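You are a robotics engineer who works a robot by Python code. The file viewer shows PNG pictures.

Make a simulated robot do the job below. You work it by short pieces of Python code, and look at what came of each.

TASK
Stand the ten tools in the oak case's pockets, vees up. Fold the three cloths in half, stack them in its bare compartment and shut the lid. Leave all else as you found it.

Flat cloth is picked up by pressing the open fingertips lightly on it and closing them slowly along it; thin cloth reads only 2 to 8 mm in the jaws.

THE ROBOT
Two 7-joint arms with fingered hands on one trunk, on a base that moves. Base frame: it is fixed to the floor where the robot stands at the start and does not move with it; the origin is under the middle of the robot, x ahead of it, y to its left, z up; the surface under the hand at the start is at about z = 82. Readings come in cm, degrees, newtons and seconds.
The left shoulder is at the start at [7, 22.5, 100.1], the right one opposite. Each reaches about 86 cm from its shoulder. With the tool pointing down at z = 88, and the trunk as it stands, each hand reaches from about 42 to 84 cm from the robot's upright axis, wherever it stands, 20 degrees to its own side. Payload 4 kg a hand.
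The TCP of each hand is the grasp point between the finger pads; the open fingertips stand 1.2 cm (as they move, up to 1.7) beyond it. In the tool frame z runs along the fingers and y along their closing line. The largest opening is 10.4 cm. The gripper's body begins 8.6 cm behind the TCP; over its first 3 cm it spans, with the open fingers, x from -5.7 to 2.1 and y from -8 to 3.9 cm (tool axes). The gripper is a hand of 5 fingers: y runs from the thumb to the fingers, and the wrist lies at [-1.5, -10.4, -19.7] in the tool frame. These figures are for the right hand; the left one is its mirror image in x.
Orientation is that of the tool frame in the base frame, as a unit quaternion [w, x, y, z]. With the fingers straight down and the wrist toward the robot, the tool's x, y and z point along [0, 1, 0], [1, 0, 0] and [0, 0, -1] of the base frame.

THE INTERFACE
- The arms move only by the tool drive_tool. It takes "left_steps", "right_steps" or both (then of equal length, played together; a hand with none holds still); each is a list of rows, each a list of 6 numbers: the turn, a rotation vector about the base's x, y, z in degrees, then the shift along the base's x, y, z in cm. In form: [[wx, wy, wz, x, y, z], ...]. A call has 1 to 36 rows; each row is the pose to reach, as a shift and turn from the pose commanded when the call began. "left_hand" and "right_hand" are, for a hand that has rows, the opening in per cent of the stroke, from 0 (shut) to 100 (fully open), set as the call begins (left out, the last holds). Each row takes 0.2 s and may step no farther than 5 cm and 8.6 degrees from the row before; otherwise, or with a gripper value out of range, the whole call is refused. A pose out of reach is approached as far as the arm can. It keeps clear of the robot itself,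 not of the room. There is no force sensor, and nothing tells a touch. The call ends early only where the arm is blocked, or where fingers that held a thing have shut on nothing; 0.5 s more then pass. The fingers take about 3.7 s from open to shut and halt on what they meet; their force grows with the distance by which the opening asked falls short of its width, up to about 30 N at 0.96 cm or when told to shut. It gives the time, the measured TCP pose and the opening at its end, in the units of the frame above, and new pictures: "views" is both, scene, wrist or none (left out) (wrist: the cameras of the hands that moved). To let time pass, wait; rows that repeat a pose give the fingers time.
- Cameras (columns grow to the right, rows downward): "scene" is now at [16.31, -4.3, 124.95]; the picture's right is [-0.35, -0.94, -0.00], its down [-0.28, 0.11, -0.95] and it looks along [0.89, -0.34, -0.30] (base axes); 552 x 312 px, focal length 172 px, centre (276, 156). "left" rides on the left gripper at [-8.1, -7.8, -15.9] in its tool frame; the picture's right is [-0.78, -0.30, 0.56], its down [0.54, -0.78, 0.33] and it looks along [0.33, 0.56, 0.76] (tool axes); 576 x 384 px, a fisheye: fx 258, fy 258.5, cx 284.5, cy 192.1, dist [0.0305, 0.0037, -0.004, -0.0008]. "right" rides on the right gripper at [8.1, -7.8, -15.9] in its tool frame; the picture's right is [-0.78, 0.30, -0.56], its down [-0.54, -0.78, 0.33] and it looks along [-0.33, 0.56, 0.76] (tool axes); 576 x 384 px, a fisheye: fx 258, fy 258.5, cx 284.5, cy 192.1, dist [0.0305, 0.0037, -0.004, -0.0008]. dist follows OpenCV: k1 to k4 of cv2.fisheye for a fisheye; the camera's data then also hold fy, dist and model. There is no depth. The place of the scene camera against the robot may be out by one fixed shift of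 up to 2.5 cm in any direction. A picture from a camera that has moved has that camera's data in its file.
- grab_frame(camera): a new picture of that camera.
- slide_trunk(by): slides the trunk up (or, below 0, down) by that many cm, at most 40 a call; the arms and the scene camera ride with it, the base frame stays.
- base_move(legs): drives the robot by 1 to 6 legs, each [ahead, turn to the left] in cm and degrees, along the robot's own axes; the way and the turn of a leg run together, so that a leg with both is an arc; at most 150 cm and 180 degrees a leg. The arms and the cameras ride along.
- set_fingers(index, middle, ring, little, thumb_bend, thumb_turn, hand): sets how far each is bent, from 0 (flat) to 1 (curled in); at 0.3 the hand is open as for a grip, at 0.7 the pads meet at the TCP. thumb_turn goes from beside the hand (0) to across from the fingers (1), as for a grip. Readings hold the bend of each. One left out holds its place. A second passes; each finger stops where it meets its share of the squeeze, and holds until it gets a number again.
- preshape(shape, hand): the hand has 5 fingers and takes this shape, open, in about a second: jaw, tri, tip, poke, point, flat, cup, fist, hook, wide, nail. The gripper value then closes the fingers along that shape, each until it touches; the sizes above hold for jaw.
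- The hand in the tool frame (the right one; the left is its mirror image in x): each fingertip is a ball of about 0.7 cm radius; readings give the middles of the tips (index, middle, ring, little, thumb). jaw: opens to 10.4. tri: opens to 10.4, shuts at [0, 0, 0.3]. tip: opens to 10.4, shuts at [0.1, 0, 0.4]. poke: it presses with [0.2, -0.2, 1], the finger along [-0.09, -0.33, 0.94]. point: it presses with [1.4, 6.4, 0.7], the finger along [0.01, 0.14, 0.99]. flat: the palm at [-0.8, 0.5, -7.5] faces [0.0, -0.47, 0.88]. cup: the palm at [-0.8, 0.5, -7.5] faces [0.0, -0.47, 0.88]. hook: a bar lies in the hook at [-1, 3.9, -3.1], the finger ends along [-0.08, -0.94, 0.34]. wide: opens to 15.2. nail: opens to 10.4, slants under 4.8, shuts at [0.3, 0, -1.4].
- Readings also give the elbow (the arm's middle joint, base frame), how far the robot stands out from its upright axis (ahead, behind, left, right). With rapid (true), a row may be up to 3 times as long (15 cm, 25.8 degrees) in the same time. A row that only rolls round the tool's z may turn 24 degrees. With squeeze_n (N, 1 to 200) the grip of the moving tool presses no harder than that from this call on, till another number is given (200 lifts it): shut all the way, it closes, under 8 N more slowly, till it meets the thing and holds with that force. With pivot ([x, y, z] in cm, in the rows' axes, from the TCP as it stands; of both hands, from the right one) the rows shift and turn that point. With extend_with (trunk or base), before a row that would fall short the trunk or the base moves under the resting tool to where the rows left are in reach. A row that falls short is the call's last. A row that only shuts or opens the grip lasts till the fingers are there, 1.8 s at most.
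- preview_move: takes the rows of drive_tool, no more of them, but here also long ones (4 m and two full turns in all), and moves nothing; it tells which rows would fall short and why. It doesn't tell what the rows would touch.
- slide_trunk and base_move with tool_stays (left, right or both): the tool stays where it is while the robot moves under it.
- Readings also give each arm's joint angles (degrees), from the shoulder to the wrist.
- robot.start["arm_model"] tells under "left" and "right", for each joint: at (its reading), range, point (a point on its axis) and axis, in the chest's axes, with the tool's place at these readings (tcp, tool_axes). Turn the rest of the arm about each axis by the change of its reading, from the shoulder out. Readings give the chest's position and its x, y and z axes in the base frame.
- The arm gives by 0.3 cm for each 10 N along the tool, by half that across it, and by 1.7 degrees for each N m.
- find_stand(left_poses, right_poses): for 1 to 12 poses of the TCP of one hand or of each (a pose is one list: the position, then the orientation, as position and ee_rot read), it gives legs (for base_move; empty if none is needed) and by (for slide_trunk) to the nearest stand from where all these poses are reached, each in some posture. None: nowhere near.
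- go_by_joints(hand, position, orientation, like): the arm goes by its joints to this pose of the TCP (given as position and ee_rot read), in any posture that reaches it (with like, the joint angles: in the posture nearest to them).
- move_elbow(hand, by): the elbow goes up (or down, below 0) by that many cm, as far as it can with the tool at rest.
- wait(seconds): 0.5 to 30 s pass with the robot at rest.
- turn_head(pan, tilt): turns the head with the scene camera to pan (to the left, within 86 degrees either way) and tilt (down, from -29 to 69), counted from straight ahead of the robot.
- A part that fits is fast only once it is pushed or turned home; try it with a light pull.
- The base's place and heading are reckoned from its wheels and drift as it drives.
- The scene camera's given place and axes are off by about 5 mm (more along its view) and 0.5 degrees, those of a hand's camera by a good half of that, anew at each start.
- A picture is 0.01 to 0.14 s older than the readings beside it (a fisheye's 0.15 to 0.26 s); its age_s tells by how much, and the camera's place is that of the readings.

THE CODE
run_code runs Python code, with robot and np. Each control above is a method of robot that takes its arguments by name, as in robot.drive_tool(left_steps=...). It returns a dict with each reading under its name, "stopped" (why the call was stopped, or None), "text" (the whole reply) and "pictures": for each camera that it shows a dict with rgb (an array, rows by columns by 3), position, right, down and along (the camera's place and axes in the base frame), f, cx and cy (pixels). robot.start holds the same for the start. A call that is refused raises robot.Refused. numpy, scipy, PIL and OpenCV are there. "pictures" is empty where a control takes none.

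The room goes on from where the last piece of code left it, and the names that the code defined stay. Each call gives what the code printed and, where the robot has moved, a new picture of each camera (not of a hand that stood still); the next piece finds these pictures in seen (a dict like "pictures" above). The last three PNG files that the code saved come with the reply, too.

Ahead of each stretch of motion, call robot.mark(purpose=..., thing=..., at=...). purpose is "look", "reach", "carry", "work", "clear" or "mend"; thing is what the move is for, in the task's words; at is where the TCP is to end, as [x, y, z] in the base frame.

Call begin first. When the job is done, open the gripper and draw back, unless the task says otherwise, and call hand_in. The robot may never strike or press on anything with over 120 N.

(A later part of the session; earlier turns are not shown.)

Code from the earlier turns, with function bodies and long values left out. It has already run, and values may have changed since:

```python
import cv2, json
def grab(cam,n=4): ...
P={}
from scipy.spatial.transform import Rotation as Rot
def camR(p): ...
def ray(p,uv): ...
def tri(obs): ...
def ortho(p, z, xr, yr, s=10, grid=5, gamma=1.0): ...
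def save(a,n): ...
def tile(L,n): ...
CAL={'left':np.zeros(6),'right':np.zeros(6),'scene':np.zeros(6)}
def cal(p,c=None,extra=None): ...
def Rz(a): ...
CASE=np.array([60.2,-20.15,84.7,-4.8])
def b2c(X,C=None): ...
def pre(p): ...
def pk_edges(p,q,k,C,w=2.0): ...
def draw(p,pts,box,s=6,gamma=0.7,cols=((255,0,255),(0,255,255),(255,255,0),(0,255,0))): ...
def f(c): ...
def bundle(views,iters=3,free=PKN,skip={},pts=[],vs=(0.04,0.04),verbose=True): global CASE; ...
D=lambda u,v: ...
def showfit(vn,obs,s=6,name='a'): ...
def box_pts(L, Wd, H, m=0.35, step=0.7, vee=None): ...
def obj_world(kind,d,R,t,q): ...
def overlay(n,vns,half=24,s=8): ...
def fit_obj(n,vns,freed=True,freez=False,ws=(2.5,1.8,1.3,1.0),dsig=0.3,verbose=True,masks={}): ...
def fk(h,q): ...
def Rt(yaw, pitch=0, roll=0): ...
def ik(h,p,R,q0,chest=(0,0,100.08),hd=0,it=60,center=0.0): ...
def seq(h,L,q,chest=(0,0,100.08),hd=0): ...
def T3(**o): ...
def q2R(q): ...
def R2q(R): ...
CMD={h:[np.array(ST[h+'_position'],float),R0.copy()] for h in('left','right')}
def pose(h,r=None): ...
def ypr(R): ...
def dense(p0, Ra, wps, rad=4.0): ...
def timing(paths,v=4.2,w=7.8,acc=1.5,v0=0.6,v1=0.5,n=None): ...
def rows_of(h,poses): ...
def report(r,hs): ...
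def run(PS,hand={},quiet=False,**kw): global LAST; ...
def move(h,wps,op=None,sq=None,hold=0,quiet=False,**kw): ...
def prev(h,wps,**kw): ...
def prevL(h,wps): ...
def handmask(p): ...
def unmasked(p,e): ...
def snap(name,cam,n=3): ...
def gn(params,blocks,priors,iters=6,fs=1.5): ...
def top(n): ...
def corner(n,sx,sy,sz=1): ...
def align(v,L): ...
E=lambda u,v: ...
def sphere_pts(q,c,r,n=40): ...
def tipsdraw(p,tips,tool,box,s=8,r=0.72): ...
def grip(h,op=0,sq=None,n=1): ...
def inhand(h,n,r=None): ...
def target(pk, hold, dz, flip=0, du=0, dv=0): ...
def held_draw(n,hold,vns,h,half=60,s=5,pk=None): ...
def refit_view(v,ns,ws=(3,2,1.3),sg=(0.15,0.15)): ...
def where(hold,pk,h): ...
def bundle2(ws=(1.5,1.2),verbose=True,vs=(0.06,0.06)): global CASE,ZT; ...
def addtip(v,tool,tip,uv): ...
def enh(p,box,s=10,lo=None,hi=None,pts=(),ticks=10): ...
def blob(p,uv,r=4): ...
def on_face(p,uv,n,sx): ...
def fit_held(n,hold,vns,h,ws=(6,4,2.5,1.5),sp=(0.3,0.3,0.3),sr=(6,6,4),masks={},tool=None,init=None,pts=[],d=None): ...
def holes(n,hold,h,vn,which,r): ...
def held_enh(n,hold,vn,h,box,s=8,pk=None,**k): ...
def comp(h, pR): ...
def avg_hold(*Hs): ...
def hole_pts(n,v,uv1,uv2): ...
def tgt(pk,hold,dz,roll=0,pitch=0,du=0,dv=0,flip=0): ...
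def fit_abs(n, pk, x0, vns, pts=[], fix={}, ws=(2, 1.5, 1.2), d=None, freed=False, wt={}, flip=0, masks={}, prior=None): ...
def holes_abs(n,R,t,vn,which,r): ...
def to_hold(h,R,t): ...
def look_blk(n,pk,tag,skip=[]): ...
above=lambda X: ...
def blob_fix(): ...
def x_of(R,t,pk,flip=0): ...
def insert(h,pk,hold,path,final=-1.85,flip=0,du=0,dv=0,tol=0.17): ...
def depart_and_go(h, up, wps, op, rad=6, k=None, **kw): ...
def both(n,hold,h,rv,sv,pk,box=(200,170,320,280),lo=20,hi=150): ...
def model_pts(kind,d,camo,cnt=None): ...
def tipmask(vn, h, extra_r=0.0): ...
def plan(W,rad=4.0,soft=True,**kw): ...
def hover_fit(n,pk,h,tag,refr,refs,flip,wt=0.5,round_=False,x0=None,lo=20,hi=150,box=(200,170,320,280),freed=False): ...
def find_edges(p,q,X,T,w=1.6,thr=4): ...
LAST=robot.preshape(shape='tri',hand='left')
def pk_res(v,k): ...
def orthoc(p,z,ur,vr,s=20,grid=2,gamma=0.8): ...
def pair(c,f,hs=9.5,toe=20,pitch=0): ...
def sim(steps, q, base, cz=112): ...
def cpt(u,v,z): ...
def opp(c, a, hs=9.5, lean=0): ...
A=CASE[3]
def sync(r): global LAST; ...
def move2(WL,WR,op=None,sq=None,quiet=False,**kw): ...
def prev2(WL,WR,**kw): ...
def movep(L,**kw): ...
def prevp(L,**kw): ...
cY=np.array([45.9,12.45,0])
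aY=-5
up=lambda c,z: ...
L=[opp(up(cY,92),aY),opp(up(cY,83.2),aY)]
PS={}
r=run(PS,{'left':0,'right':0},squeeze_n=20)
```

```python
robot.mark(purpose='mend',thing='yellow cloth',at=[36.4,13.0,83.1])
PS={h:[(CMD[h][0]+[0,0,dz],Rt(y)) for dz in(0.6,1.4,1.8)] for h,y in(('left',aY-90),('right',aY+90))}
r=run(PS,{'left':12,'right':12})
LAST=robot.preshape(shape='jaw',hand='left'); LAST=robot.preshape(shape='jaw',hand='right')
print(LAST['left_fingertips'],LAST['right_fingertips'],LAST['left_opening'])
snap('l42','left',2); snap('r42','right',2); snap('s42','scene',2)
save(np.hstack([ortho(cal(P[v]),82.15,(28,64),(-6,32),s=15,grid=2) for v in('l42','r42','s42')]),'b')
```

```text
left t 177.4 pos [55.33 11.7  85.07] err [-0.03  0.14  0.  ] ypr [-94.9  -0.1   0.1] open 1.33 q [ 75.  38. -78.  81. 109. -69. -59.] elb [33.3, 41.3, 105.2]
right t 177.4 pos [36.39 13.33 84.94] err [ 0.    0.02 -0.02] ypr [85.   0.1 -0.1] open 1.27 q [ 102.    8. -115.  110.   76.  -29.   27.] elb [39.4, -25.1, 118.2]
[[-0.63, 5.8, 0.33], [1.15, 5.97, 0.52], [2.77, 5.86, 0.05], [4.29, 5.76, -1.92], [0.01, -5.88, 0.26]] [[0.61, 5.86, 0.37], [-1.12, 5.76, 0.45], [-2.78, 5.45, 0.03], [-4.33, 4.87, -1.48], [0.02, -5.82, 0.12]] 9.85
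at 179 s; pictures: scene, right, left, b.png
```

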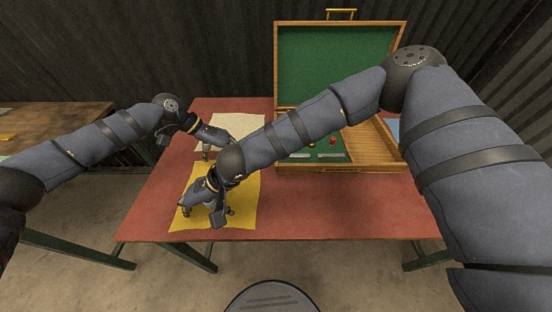

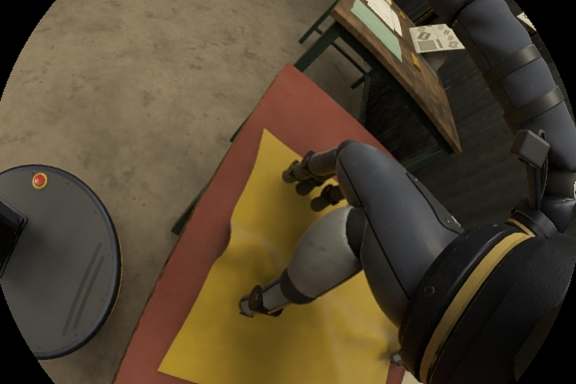

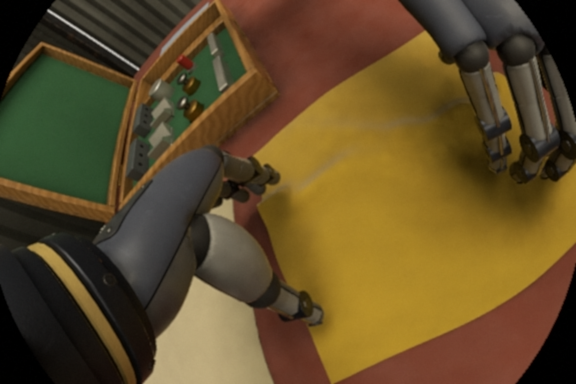

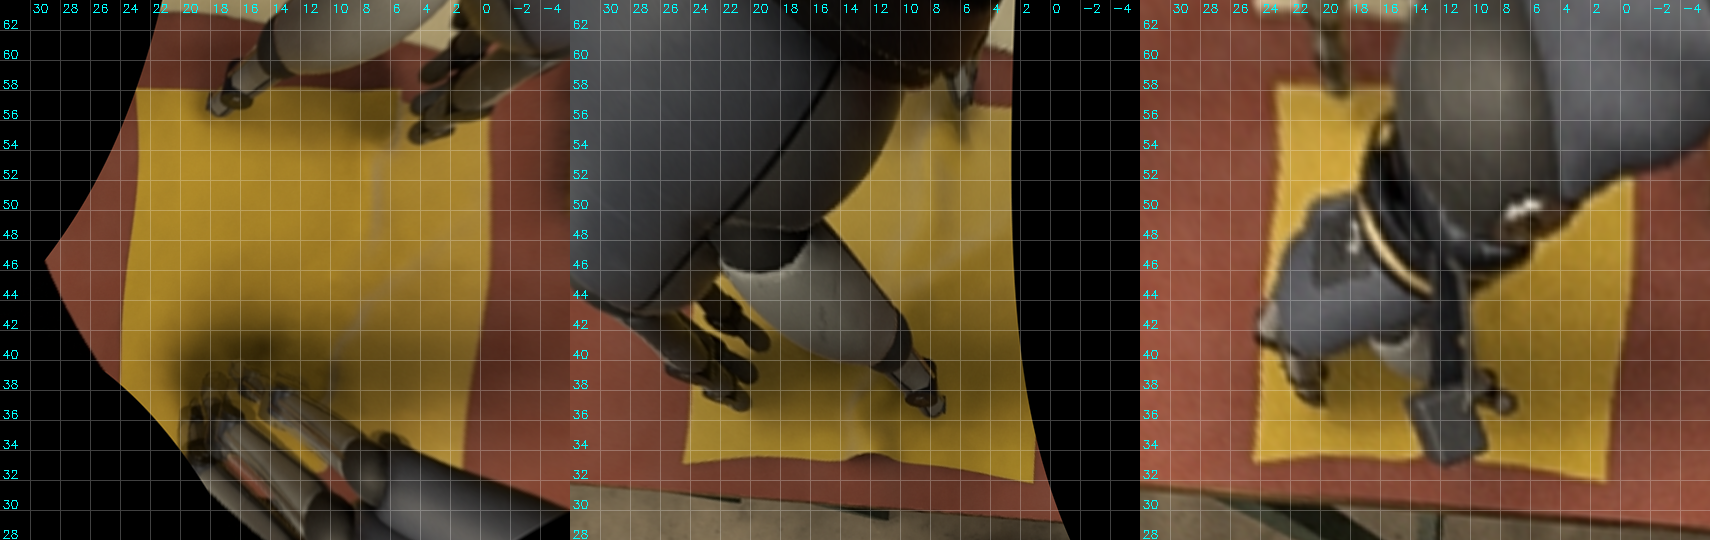

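```python
robot.mark(purpose='reach',thing='yellow cloth',at=[36.4,12.8,83.0])
GL=np.array([54.6,10.6,0]); GR=np.array([36.6,12.8,0])
PS={'left':[(up(GL,z),Rt(-95)) for z in(84.8,84.5,84.2,83.9,83.6,83.3,83.05,82.95)],'right':[(up(GR,z),Rt(85)) for z in(84.8,84.5,84.2,83.9,83.6,83.3,83.05,82.95)]}
r=run(PS,{'left':70,'right':70},squeeze_n=6); print(r['left_fingertips'],r['right_fingertips'])
robot.mark(purpose='work',thing='yellow cloth',at=[36.6,12.8,83.0])
r=run({h:[tuple(CMD[h])]*6 for h in CMD},{'left':35,'right':35}); print(r['left_fingertips'],r['right_fingertips'])
snap('l43','left',2); snap('r43','right',2); snap('s43','scene',2)
save(np.hstack([ortho(cal(P[v]),82.15,(28,64),(-6,32),s=15,grid=2) for v in('l43','r43','s43')]),'b')
```

```text
left t 181.3 pos [54.59 10.59 83.28] err [-0.01 -0.01  0.33] ypr [-94.9   0.4   0.2] open 7.17 q [ 72.  38. -79.  82. 107. -66. -58.] elb [33.2, 41.0, 104.2]
right t 181.3 pos [36.55 12.87 83.21] err [-0.05  0.07  0.26] ypr [85.   0.4 -0.3] open 7.28 q [ 100.    8. -116.  110.   72.  -28.   28.] elb [39.6, -25.4, 116.7]
[[-0.68, 4.32, 0.44], [1.08, 4.45, 0.37], [2.7, 4.41, 0.09], [4.24, 4.38, -1.28], [0.0, -4.42, 0.28]] [[0.64, 4.28, 0.41], [-1.11, 4.28, 0.33], [-2.79, 4.39, -0.03], [-4.16, 4.37, -1.29], [-0.02, -4.59, 0.29]]
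left t 183.7 pos [54.56 10.45 83.28] err [-0.04 -0.15  0.33] ypr [-95.    0.6   0.4] open 3.46 q [ 72.  37. -79.  82. 107. -66. -58.] elb [33.2, 41.0, 104.1]
right t 183.7 pos [36.57 12.89 83.21] err [-0.03  0.09  0.26] ypr [85.1  0.4 -0.2] open 3.31 q [ 100.    8. -116.  110.   72.  -28.   28.] elb [39.6, -25.4, 116.7]
[[-0.57, 2.06, 0.26], [1.13, 2.9, 0.38], [2.67, 2.05, 0.05], [4.41, 2.29, -1.26], [0.01, -1.77, 0.24]] [[0.6, 1.79, 0.31], [-1.13, 2.5, 0.38], [-2.7, 1.79, -0.03], [-4.35, 2.08, -1.25], [-0.02, -2.08, 0.16]]
at 184 s; pictures: scene, right, left, b.png
```

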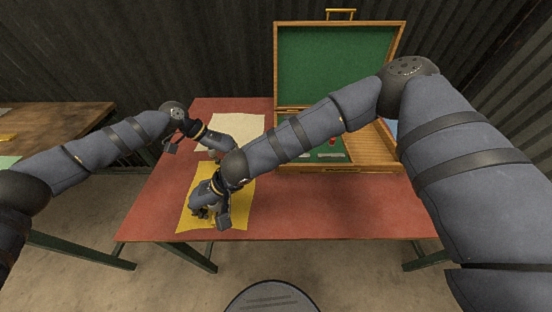

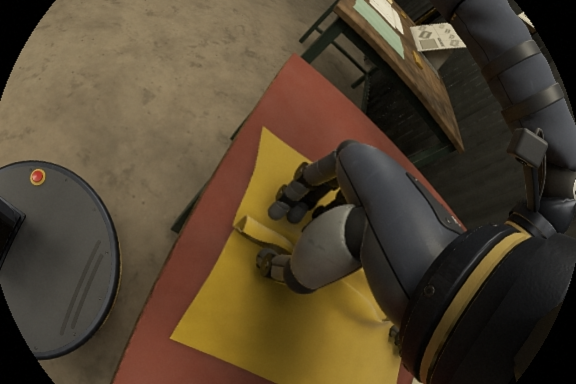

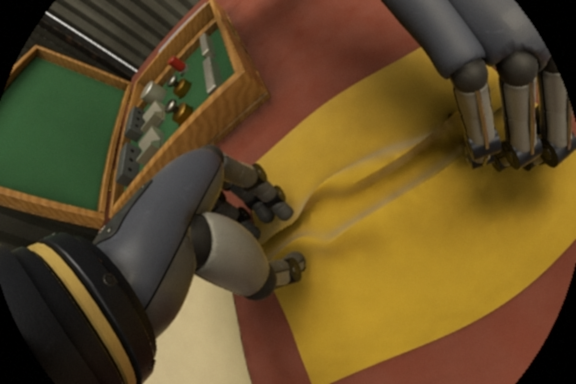

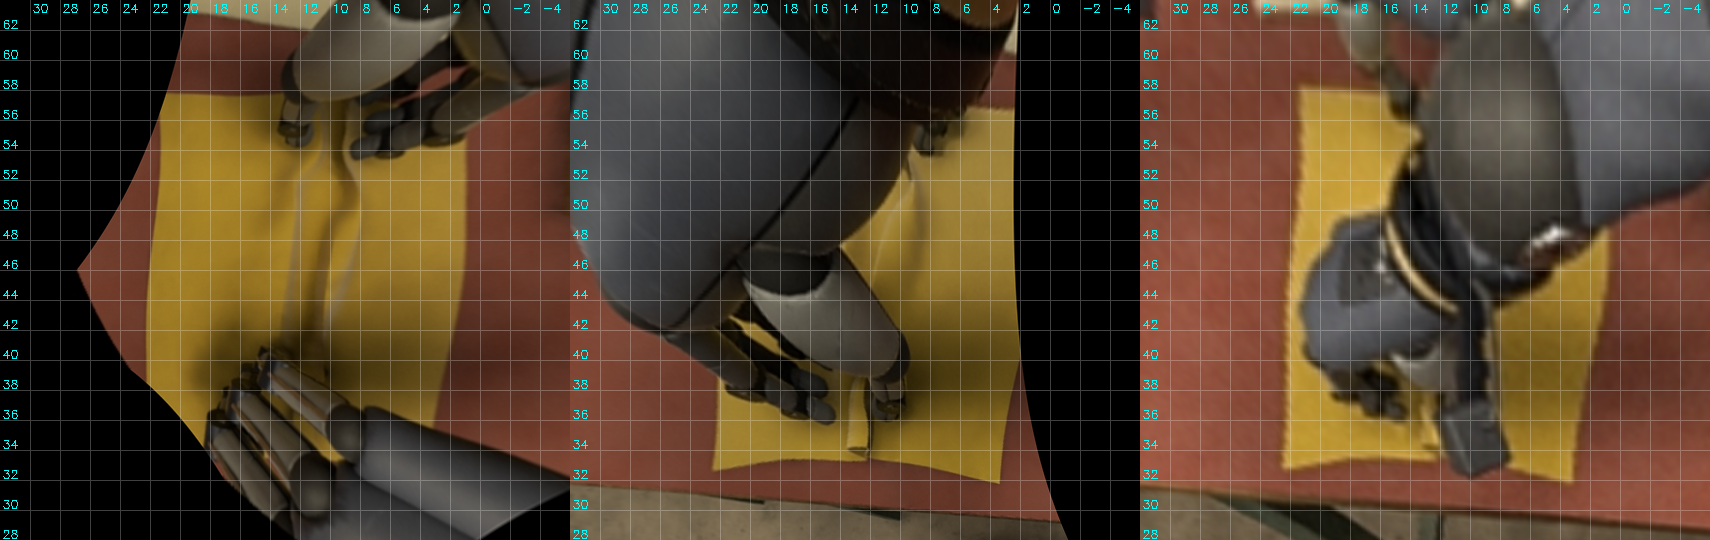

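```python
PS={h:[(CMD[h][0]+[0,0,min(0.12,0.02*i)],CMD[h][1]) for i in range(1,9)] for h in CMD}
try:
    r=run(PS,{'left':0,'right':0},squeeze_n=7)
except RuntimeError as e: r=LAST
print(r['left_fingertips'],r['right_fingertips'])
snap('l44','left',2); snap('r44','right',2)
save(np.hstack([enh(P['l44'],(220,150,370,320),5,lo=5,hi=170),enh(P['r44'],(200,150,350,320),5,lo=5,hi=170)]),'a')
```

```text
left t 186.1 pos [54.57 10.45 83.31] err [-0.03 -0.15  0.24] ypr [-94.9   0.3   0.2] open 1.44 q [ 72.  37. -79.  82. 107. -66. -58.] elb [33.3, 40.9, 104.2]
right t 186.1 pos [36.55 12.82 83.27] err [-0.05  0.02  0.2 ] ypr [85.   0.2 -0.1] open 1.08 q [ 100.    8. -116.  110.   73.  -28.   28.] elb [39.6, -25.5, 116.8]
[[-0.63, 1.39, 0.32], [1.12, 1.39, 0.29], [2.76, 1.01, -0.01], [4.39, 1.2, -1.21], [0.03, -0.55, 0.02]] [[0.64, 0.88, 0.38], [-1.14, 1.13, 0.31], [-2.81, 0.7, 0.09], [-4.34, 0.95, -1.24], [0.08, -0.93, 0.08]]
at 186 s; pictures: scene, right, left, a.png
```

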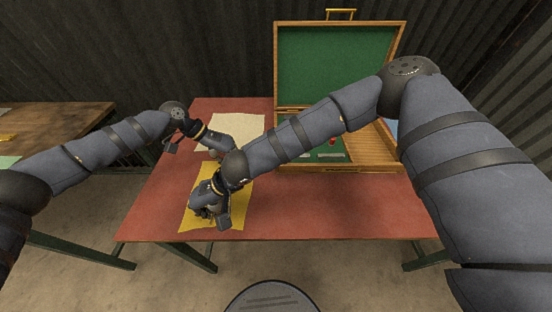

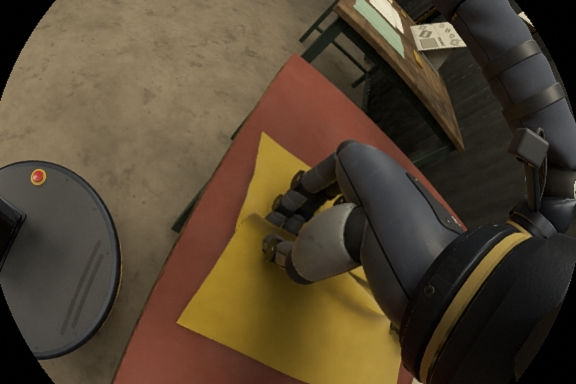

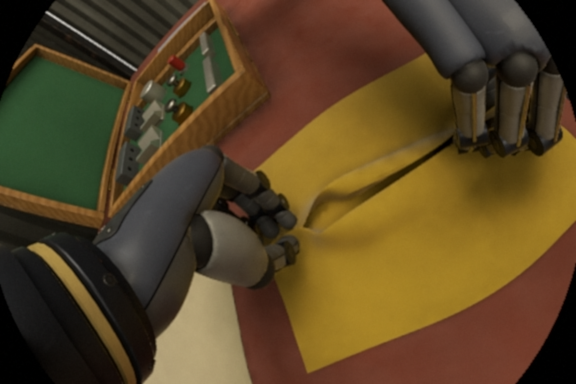

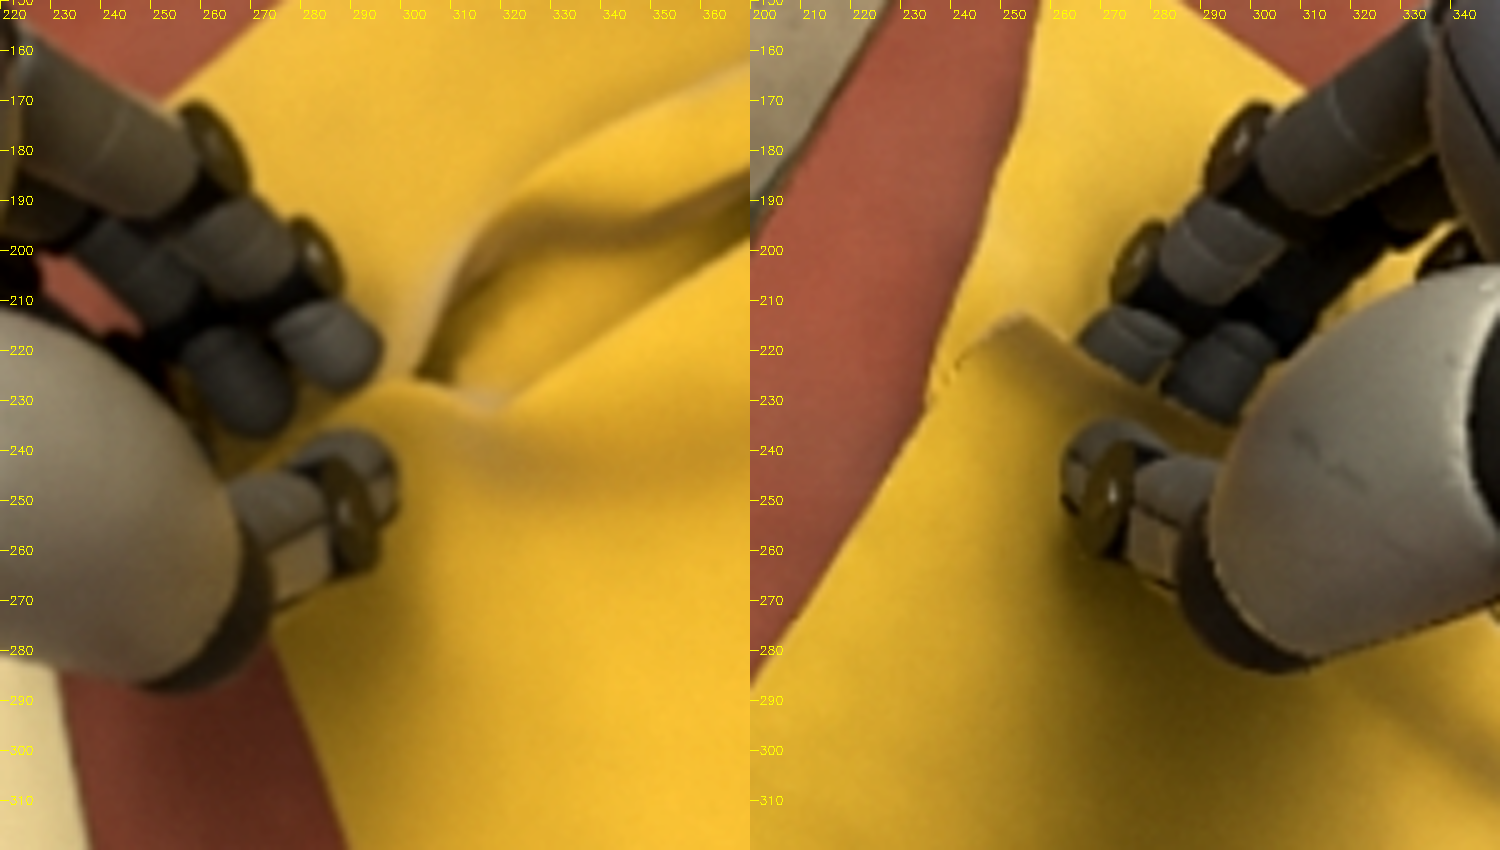

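```python
robot.mark(purpose='carry',thing='yellow cloth',at=[36.6,12.8,100])
PS={h:[(CMD[h][0]+[0,0,dz],CMD[h][1]) for dz in(0.03,0.07,0.12,0.2,0.3,0.5,0.9,1.6,2.5,3.5,4.3,4.8,5)] for h in CMD}
try:
    r=run(PS,{'left':0,'right':0},squeeze_n=20)
except RuntimeError as e: r=LAST
print(r['left_fingertips'],r['right_fingertips'])
```

```text
left t 189.5 pos [54.6  10.71 88.06] err [ 0.    0.11 -0.01] ypr [-94.9  -0.1  -0. ] open 0.49 q [ 77.  38. -78.  84. 109. -70. -55.] elb [33.6, 41.4, 106.6]
right t 189.5 pos [36.63 12.8  88.14] err [0.03 0.   0.07] ypr [85.   0.1 -0.1] open 0.16 q [ 106.    9. -113.  112.   83.  -30.   23.] elb [38.8, -26.1, 120.5]
[[-0.6, 1.15, 0.42], [1.09, 0.9, 0.29], [2.69, 0.53, -0.03], [4.22, 0.75, -1.21], [-0.09, -0.1, 0.04]] [[0.61, 0.65, 0.45], [-1.04, 0.61, 0.23], [-2.77, 0.15, -0.07], [-4.37, 0.3, -1.15], [-0.01, -0.6, 0.12]]
at 190 s; pictures: scene, right, left
```

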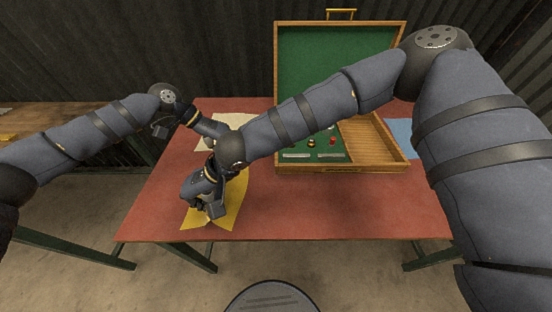

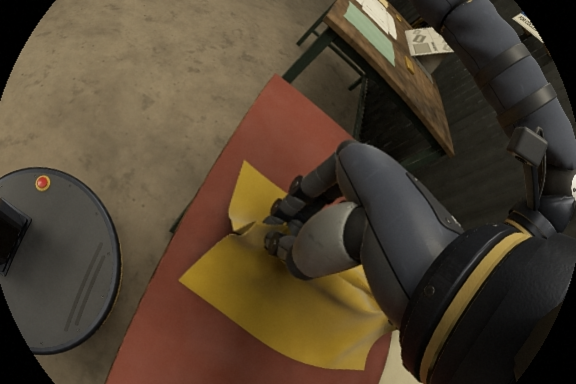

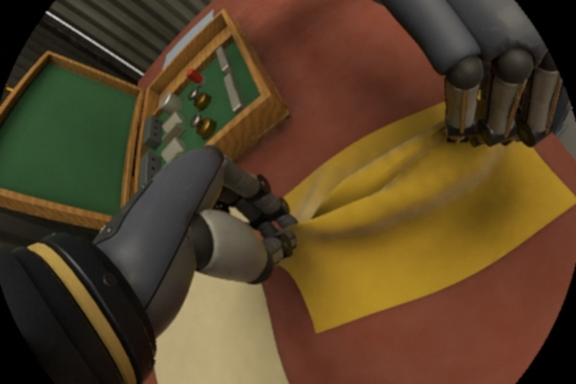

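```python
HS=9.2
L=[opp((45.6,11.7,94),-7,HS),opp((45.6,10,101),-4,HS)]
r=movep(L,v=2.5)
snap('l45','left',2); snap('r45','right',2); snap('s45','scene',2)
save(np.hstack([enh(P['l45'],(220,60,560,384),2.5,lo=0,hi=190,ticks=0),enh(P['r45'],(110,60,450,384),2.5,lo=0,hi=190,ticks=0)]),'a')
```

```text
left t 194.7 pos [ 54.73   9.51 100.96] err [-0.05  0.15 -0.04] ypr [-93.8  -0.1   0.2] open 0.49 q [ 89.  36. -74.  83. 114. -80. -46.] elb [34.9, 40.2, 112.4]
right t 194.7 pos [ 36.37  10.64 101.01] err [-0.05 -0.    0.01] ypr [86.   0.2  0.2] open 0.16 q [115.  18. -99. 113. 106. -43.   8.] elb [36.2, -30.7, 125.2]
at 195 s; pictures: scene, right, left, a.png
```

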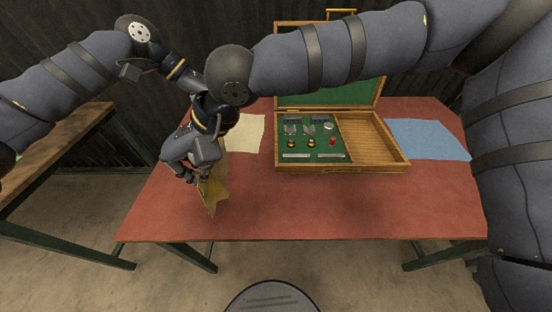

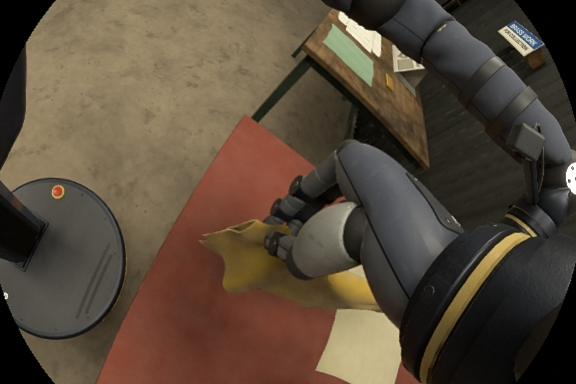

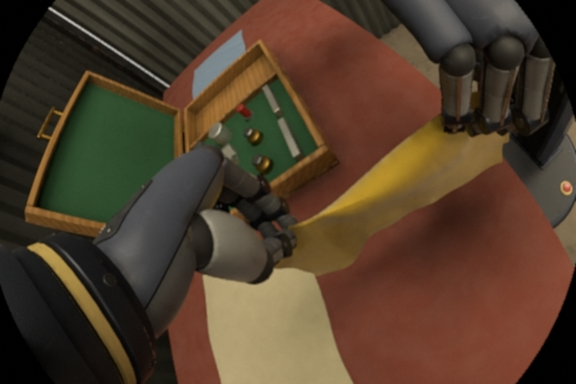

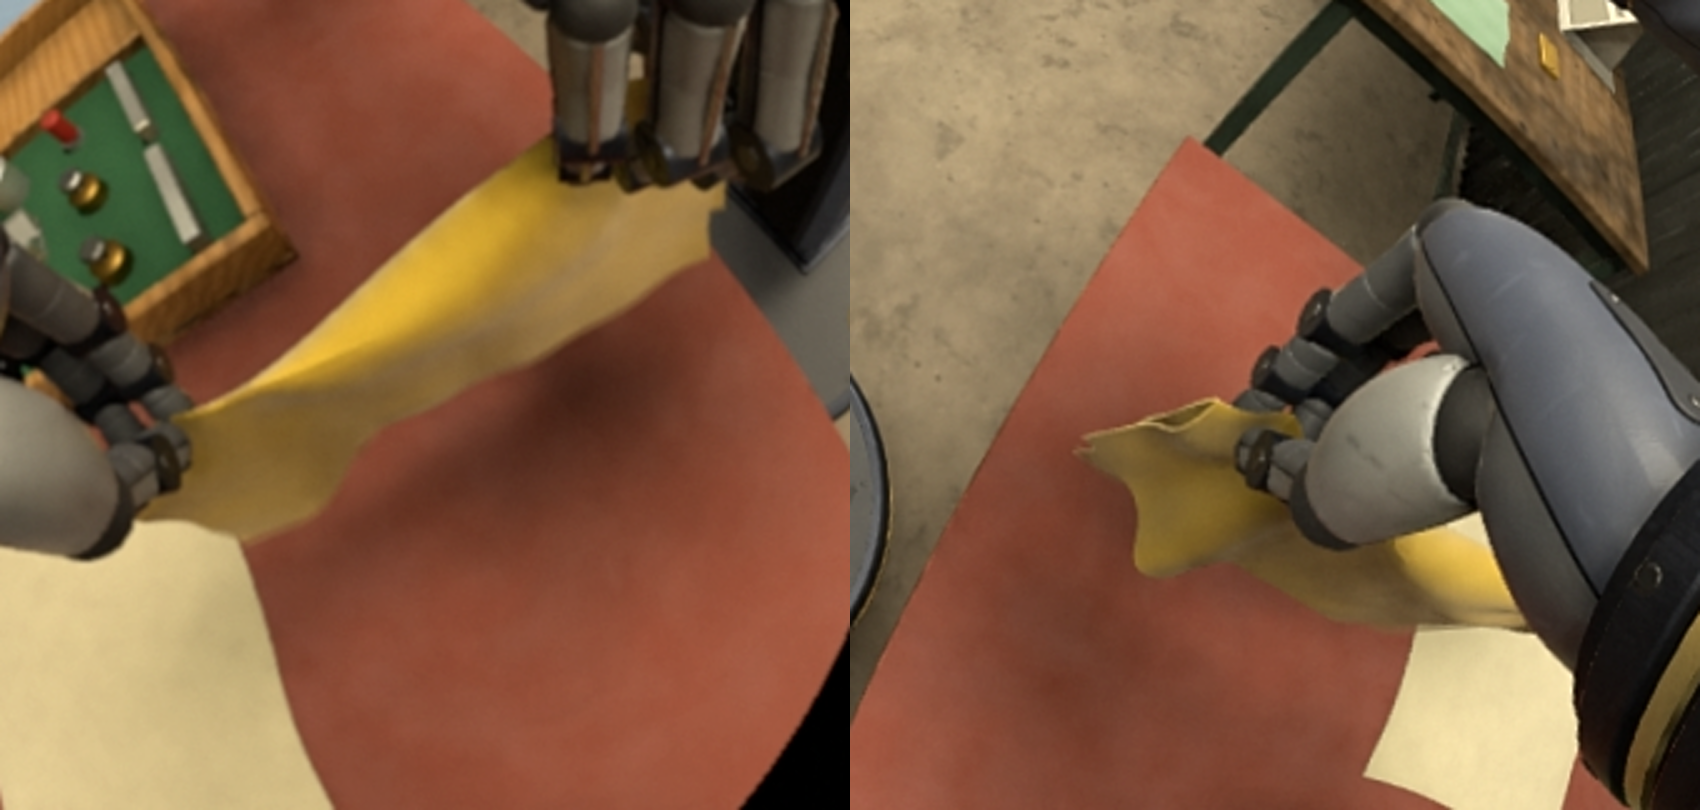

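```python
B2=(17.1,-13.8,-39)
def to_robot(pp,B,B0=(0,0,0)):
    # the poses, as they must stand now so that they come to pp when the base goes from B0 to B
    M=Rz(B0[2]-B[2]); return {h:(M@(p-[B[0],B[1],0])+[B0[0],B0[1],0],M@R) for h,(p,R) in pp.items()}
robot.mark(purpose='carry',thing='yellow cloth',at=opp(cpt(3.95,-16,86),A,HS)['right'][0].round(1).tolist())
pp=to_robot(opp(cpt(0,-27,102),A,HS),B2); print({h:(pp[h][0].round(1),ypr(pp[h][1]).round(0)) for h in pp})
def pathp(c0,a0,c1,a1,n=4,hs=None,l0=0,l1=0): return [opp(np.array(c0)+(np.array(c1)-np.array(c0))*s,a0+(a1-a0)*s,hs or HS,l0+(l1-l0)*s) for s in np.linspace(0,1,n+1)[1:]]
c1=(pp['left'][0]+pp['right'][0])/2; L=pathp((45.6,10,101),-4,c1,A-B2[2])
if prevp(L):
    r=movep(L,v=2.8,w=6)
    r=robot.base_move(legs=[[0,-39],[22,0]]); sync(r); report(r,['left','right']); print(r['robot x, y, heading'],r['chest position'],r['stopped'])
```

```text
{'left': (array([ 60.2,   4.7, 102. ]), array([-56.,  -0.,   0.])), 'right': (array([ 45. ,  -5.7, 102. ]), array([124.,  -0.,   0.]))}
10 every row is in reach
left 
left t 198.2 pos [ 60.19   4.77 101.93] err [ 0.01  0.06 -0.07] ypr [-55.7   0.    0.1] open 0.49 q [ 96.  31. -82.  84.  95. -64.  -2.] elb [36.2, 37.7, 115.3]
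right t 198.2 pos [ 45.01  -5.69 102.01] err [ 0.02 -0.03  0.01] ypr [124.3   0.3   0.2] open 0.16 q [100.  34. -86.  93. 132. -82. -64.] elb [35.2, -39.1, 116.9]
left t 201.9 pos [ 67.03 -48.07 102.12] err [0. 0. 0.] ypr [-94.7   0.1   0.2] open 0.49 q [ 96.  31. -82.  84.  95. -65.  -2.] elb [69.3, -7.5, 115.3]
right t 201.9 pos [ 48.66 -46.57 102.1 ] err [0. 0. 0.] ypr [85.3  0.  -0.1] open 0.16 q [100.  34. -86.  93. 132. -82. -64.] elb [20.2, -66.6, 116.9]
[17.35, -13.88, -39.2] [17.26, -13.93, 112.08] None
at 202 s; pictures: scene, right, left
```

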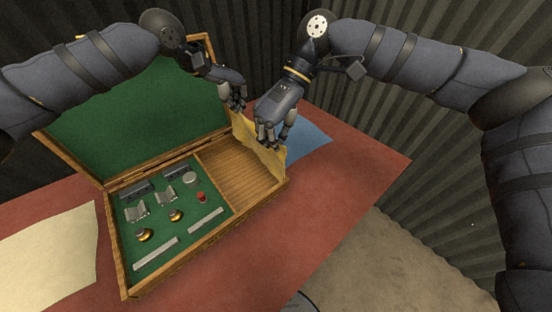

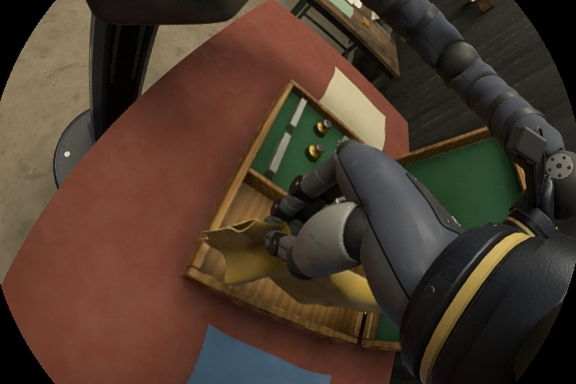

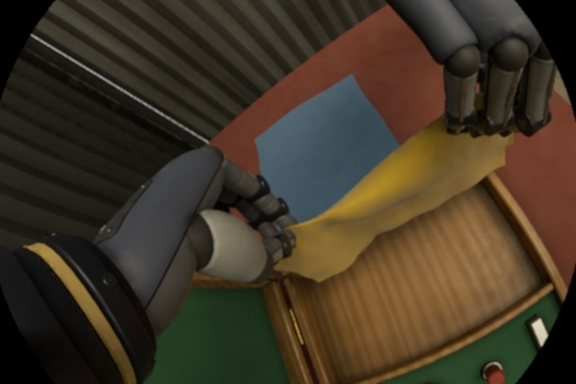

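```python
def cal(p,c=None,extra=None):
    c=(CAL[p['cam']] if c is None else c).copy()
    if extra is not None: c=c+extra
    elif 'extra' in p: c=c+p['extra']
    R=camR(p); q=dict(p)
    q['position']=np.array(p['position'])+(R.T@c[:3] if p['cam']!='scene' else Rz(p.get('hd',0))@c[:3])
    q['right'],q['down'],q['along']=Rot.from_rotvec(np.radians(c[3:])).as_matrix()@R
    return q
def snap(name,cam,n=3):
    p=grab(cam,n); p['cam']=cam; ax=LAST['chest axes'][0]; p['hd']=np.degrees(np.arctan2(ax[1],ax[0]))
    if cam!='scene': p['tool']=pose(cam); p['tips']=LAST[cam+'_fingertips']
    P[name]=p; return p
def rimview(vs,z=86.8,ur=(-16,24),vr=(-36,16),s=12):
    L=[]
    for v in vs:
        a=orthoc(P[v],z,ur,vr,s,4); f=lambda u,v_:(int(round((vr[1]-v_)*s)),int(round((ur[1]-u)*s)))
        for box in((-10.2,18.1,-29.4,-12.9),(-11.4,19.3,-30.55,13.6)): cv2.rectangle(a,f(box[1],box[3]),f(box[0],box[2]),(255,0,255),1)
        L.append(a)
    return np.hstack(L)
snap('l46','left',3); snap('r46','right',3); snap('s46','scene',3)
save(rimview(['l46','r46','s46']),'a'); save(rimview(['r40','s40']),'b')
```

```text
at 204 s; pictures: a.png, b.png
```

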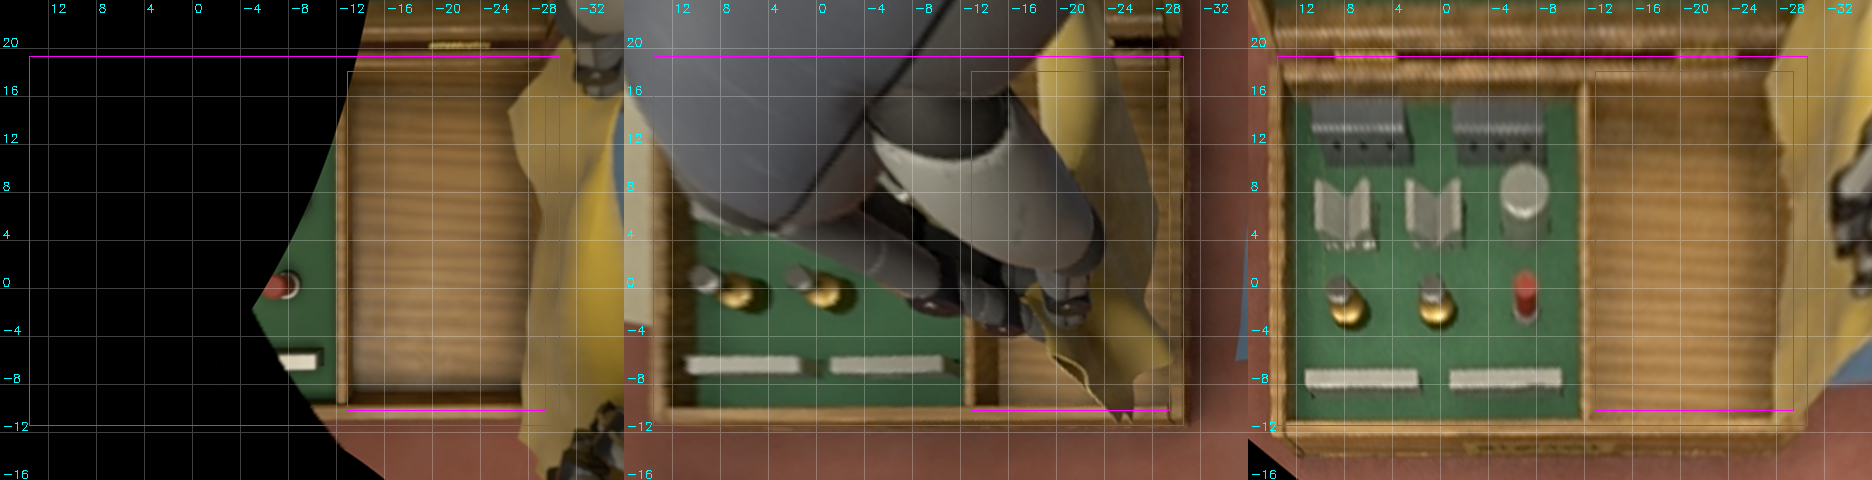

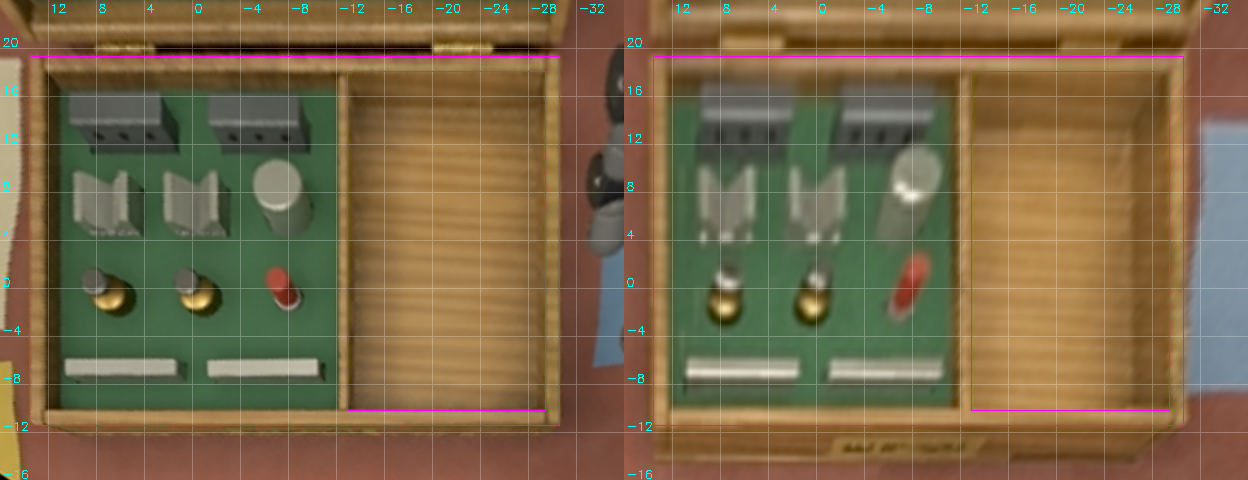

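```python
DU,DV=0.25,0.0
P['s46']['extra']=np.r_[Rz(39.2)@np.array([1.2,-0.55,0]),0,0,0]
save(np.hstack([enh(P['r46'],(180,190,390,330),4,lo=0,hi=170),enh(P['s46'],(220,90,318,188),6,lo=0,hi=190)[:560]]),'a')
def on_v(p,uv,v):
    q=cal(p); o=b2c(q['position']); d=Rz(-CASE[3])@ray(q,uv); X=o+d*(v-o[1])/d[1]; return np.r_[X[:2],X[2]+CASE[2]].round(1)
print('hands',b2c(CMD['left'][0]).round(1),b2c(CMD['right'][0]).round(1))
X,res=tri([(cal(P['r46']),(202,238)),(cal(P['s46']),(283,179))]); print(b2c(X).round(1),X[2],res)
for uv in[(202,238),(255,220),(330,307),(300,296)]: print(on_v(P['r46'],uv,-27))
```

```text
hands [  9.4 -27.   17.2] [ -9.  -27.   17.2]
[-11.9 -27.1   6.7] 91.62557276390329 [array([1.7, 0.1]), array([0.6, 0.4])]
[-12. -27.  91.]
[-10.8 -27.  101.5]
[  8.7 -27.   89.9]
[  4.  -27.   88.7]
at 204 s; pictures: a.png
```

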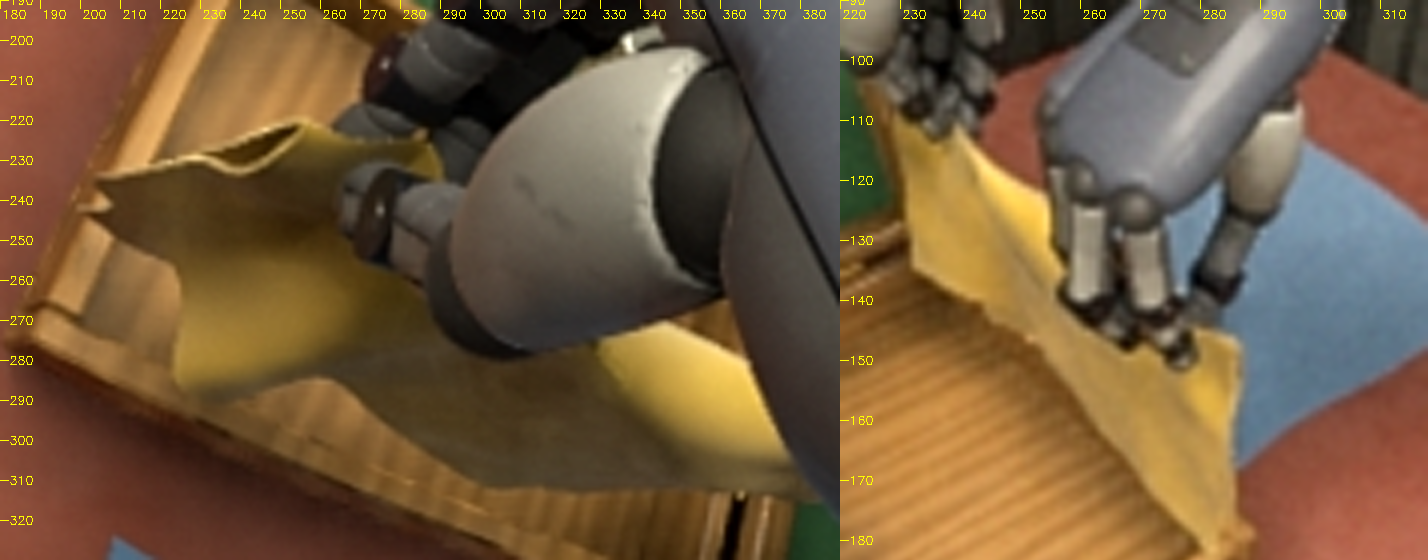

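```python
UC=3.65
L=[opp(cpt(UC,v,z),A,HS,l) for v,z,l in[(-28.3,100,0),(-28.3,95.6,0),(-26.5,93.3,0),(-20.5,88,3),(-16.8,85.4,5)]]
if prevp(L):
    r=movep(L,v=1.6,rad=2)
snap('l47','left',2); snap('r47','right',2); snap('s47','scene',2); P['s47']['extra']=P['s46']['extra'].copy()
save(rimview(['l47','r47','s47'],z=83.3,vr=(-36,-6),s=18),'a')
```

```text
10 every row is in reach
left 
left t 208.3 pos [ 71.47 -38.25  85.34] err [ 0.16 -0.11 -0.06] ypr [-94.5   4.8  -0.2] open 0.51 q [ 76.  51. -85.  97.  90. -44. -14.] elb [69.3, 4.2, 106.9]
right t 208.3 pos [ 53.14 -36.75  85.3 ] err [ 0.17 -0.11 -0.1 ] ypr [85.4 -4.6 -0.1] open 0.16 q [ 88.  18. -98.  94. 114. -61. -57.] elb [28.2, -62.6, 110.5]
at 208 s; pictures: scene, right, left, a.png
```

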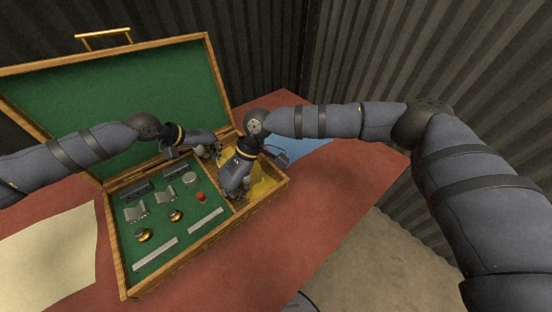

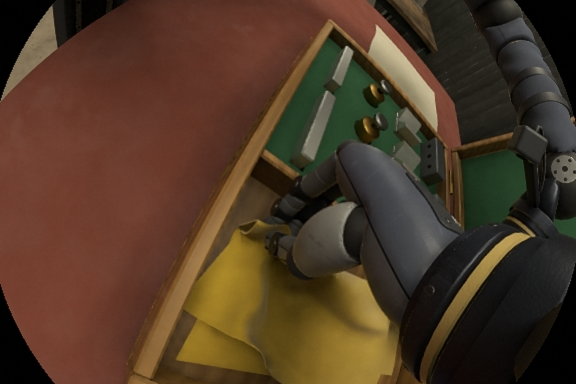

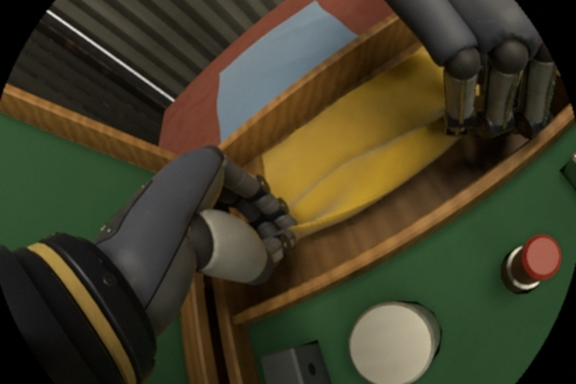

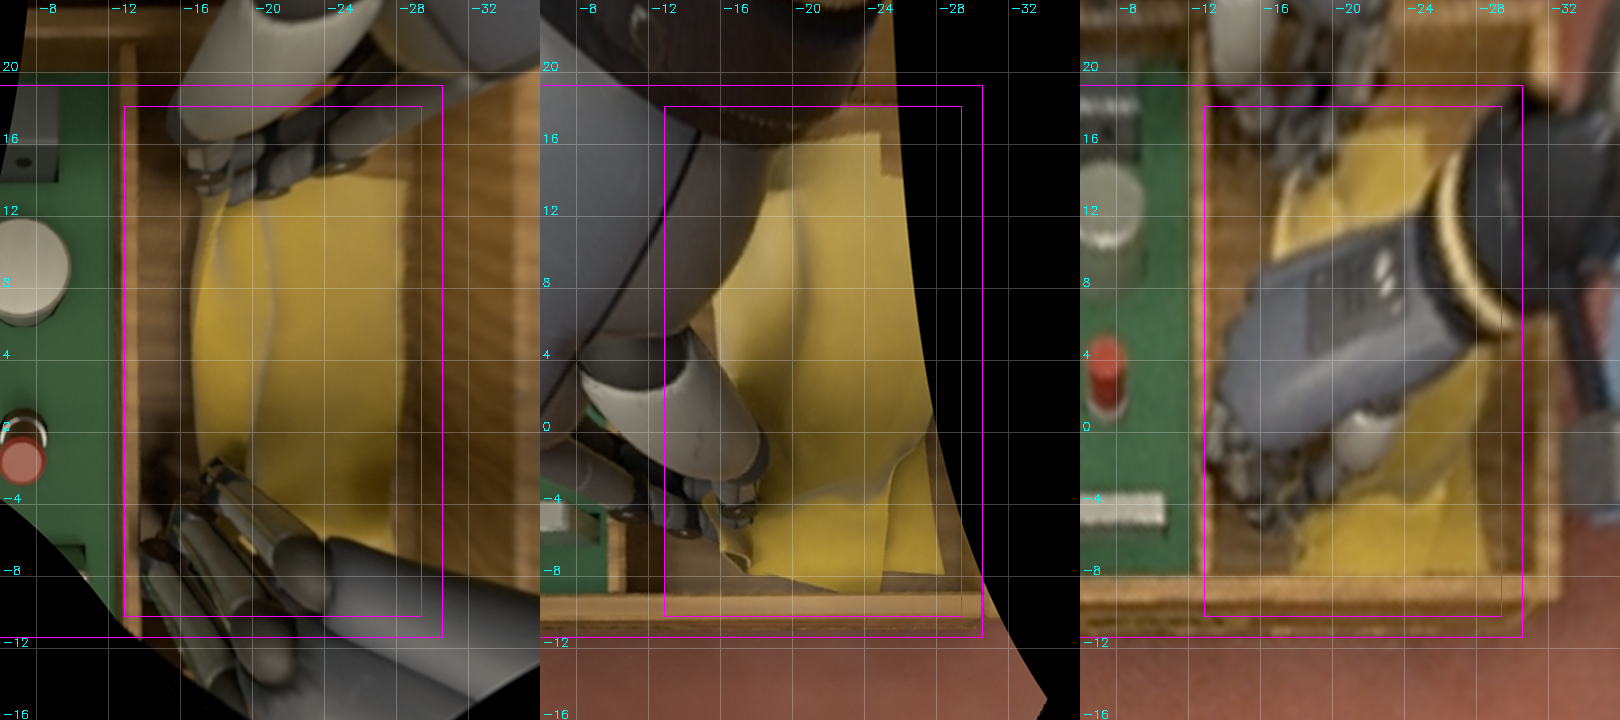

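```python
snap('l47','left',6); snap('r47','right',6)
save(enh(P['r47'],(160,200,410,384),6,lo=20,hi=150,ticks=0),'a'); save(enh(P['l47'],(240,40,500,270),5,lo=20,hi=150,ticks=0),'b')
```

```text
at 208 s; pictures: a.png, b.png
```

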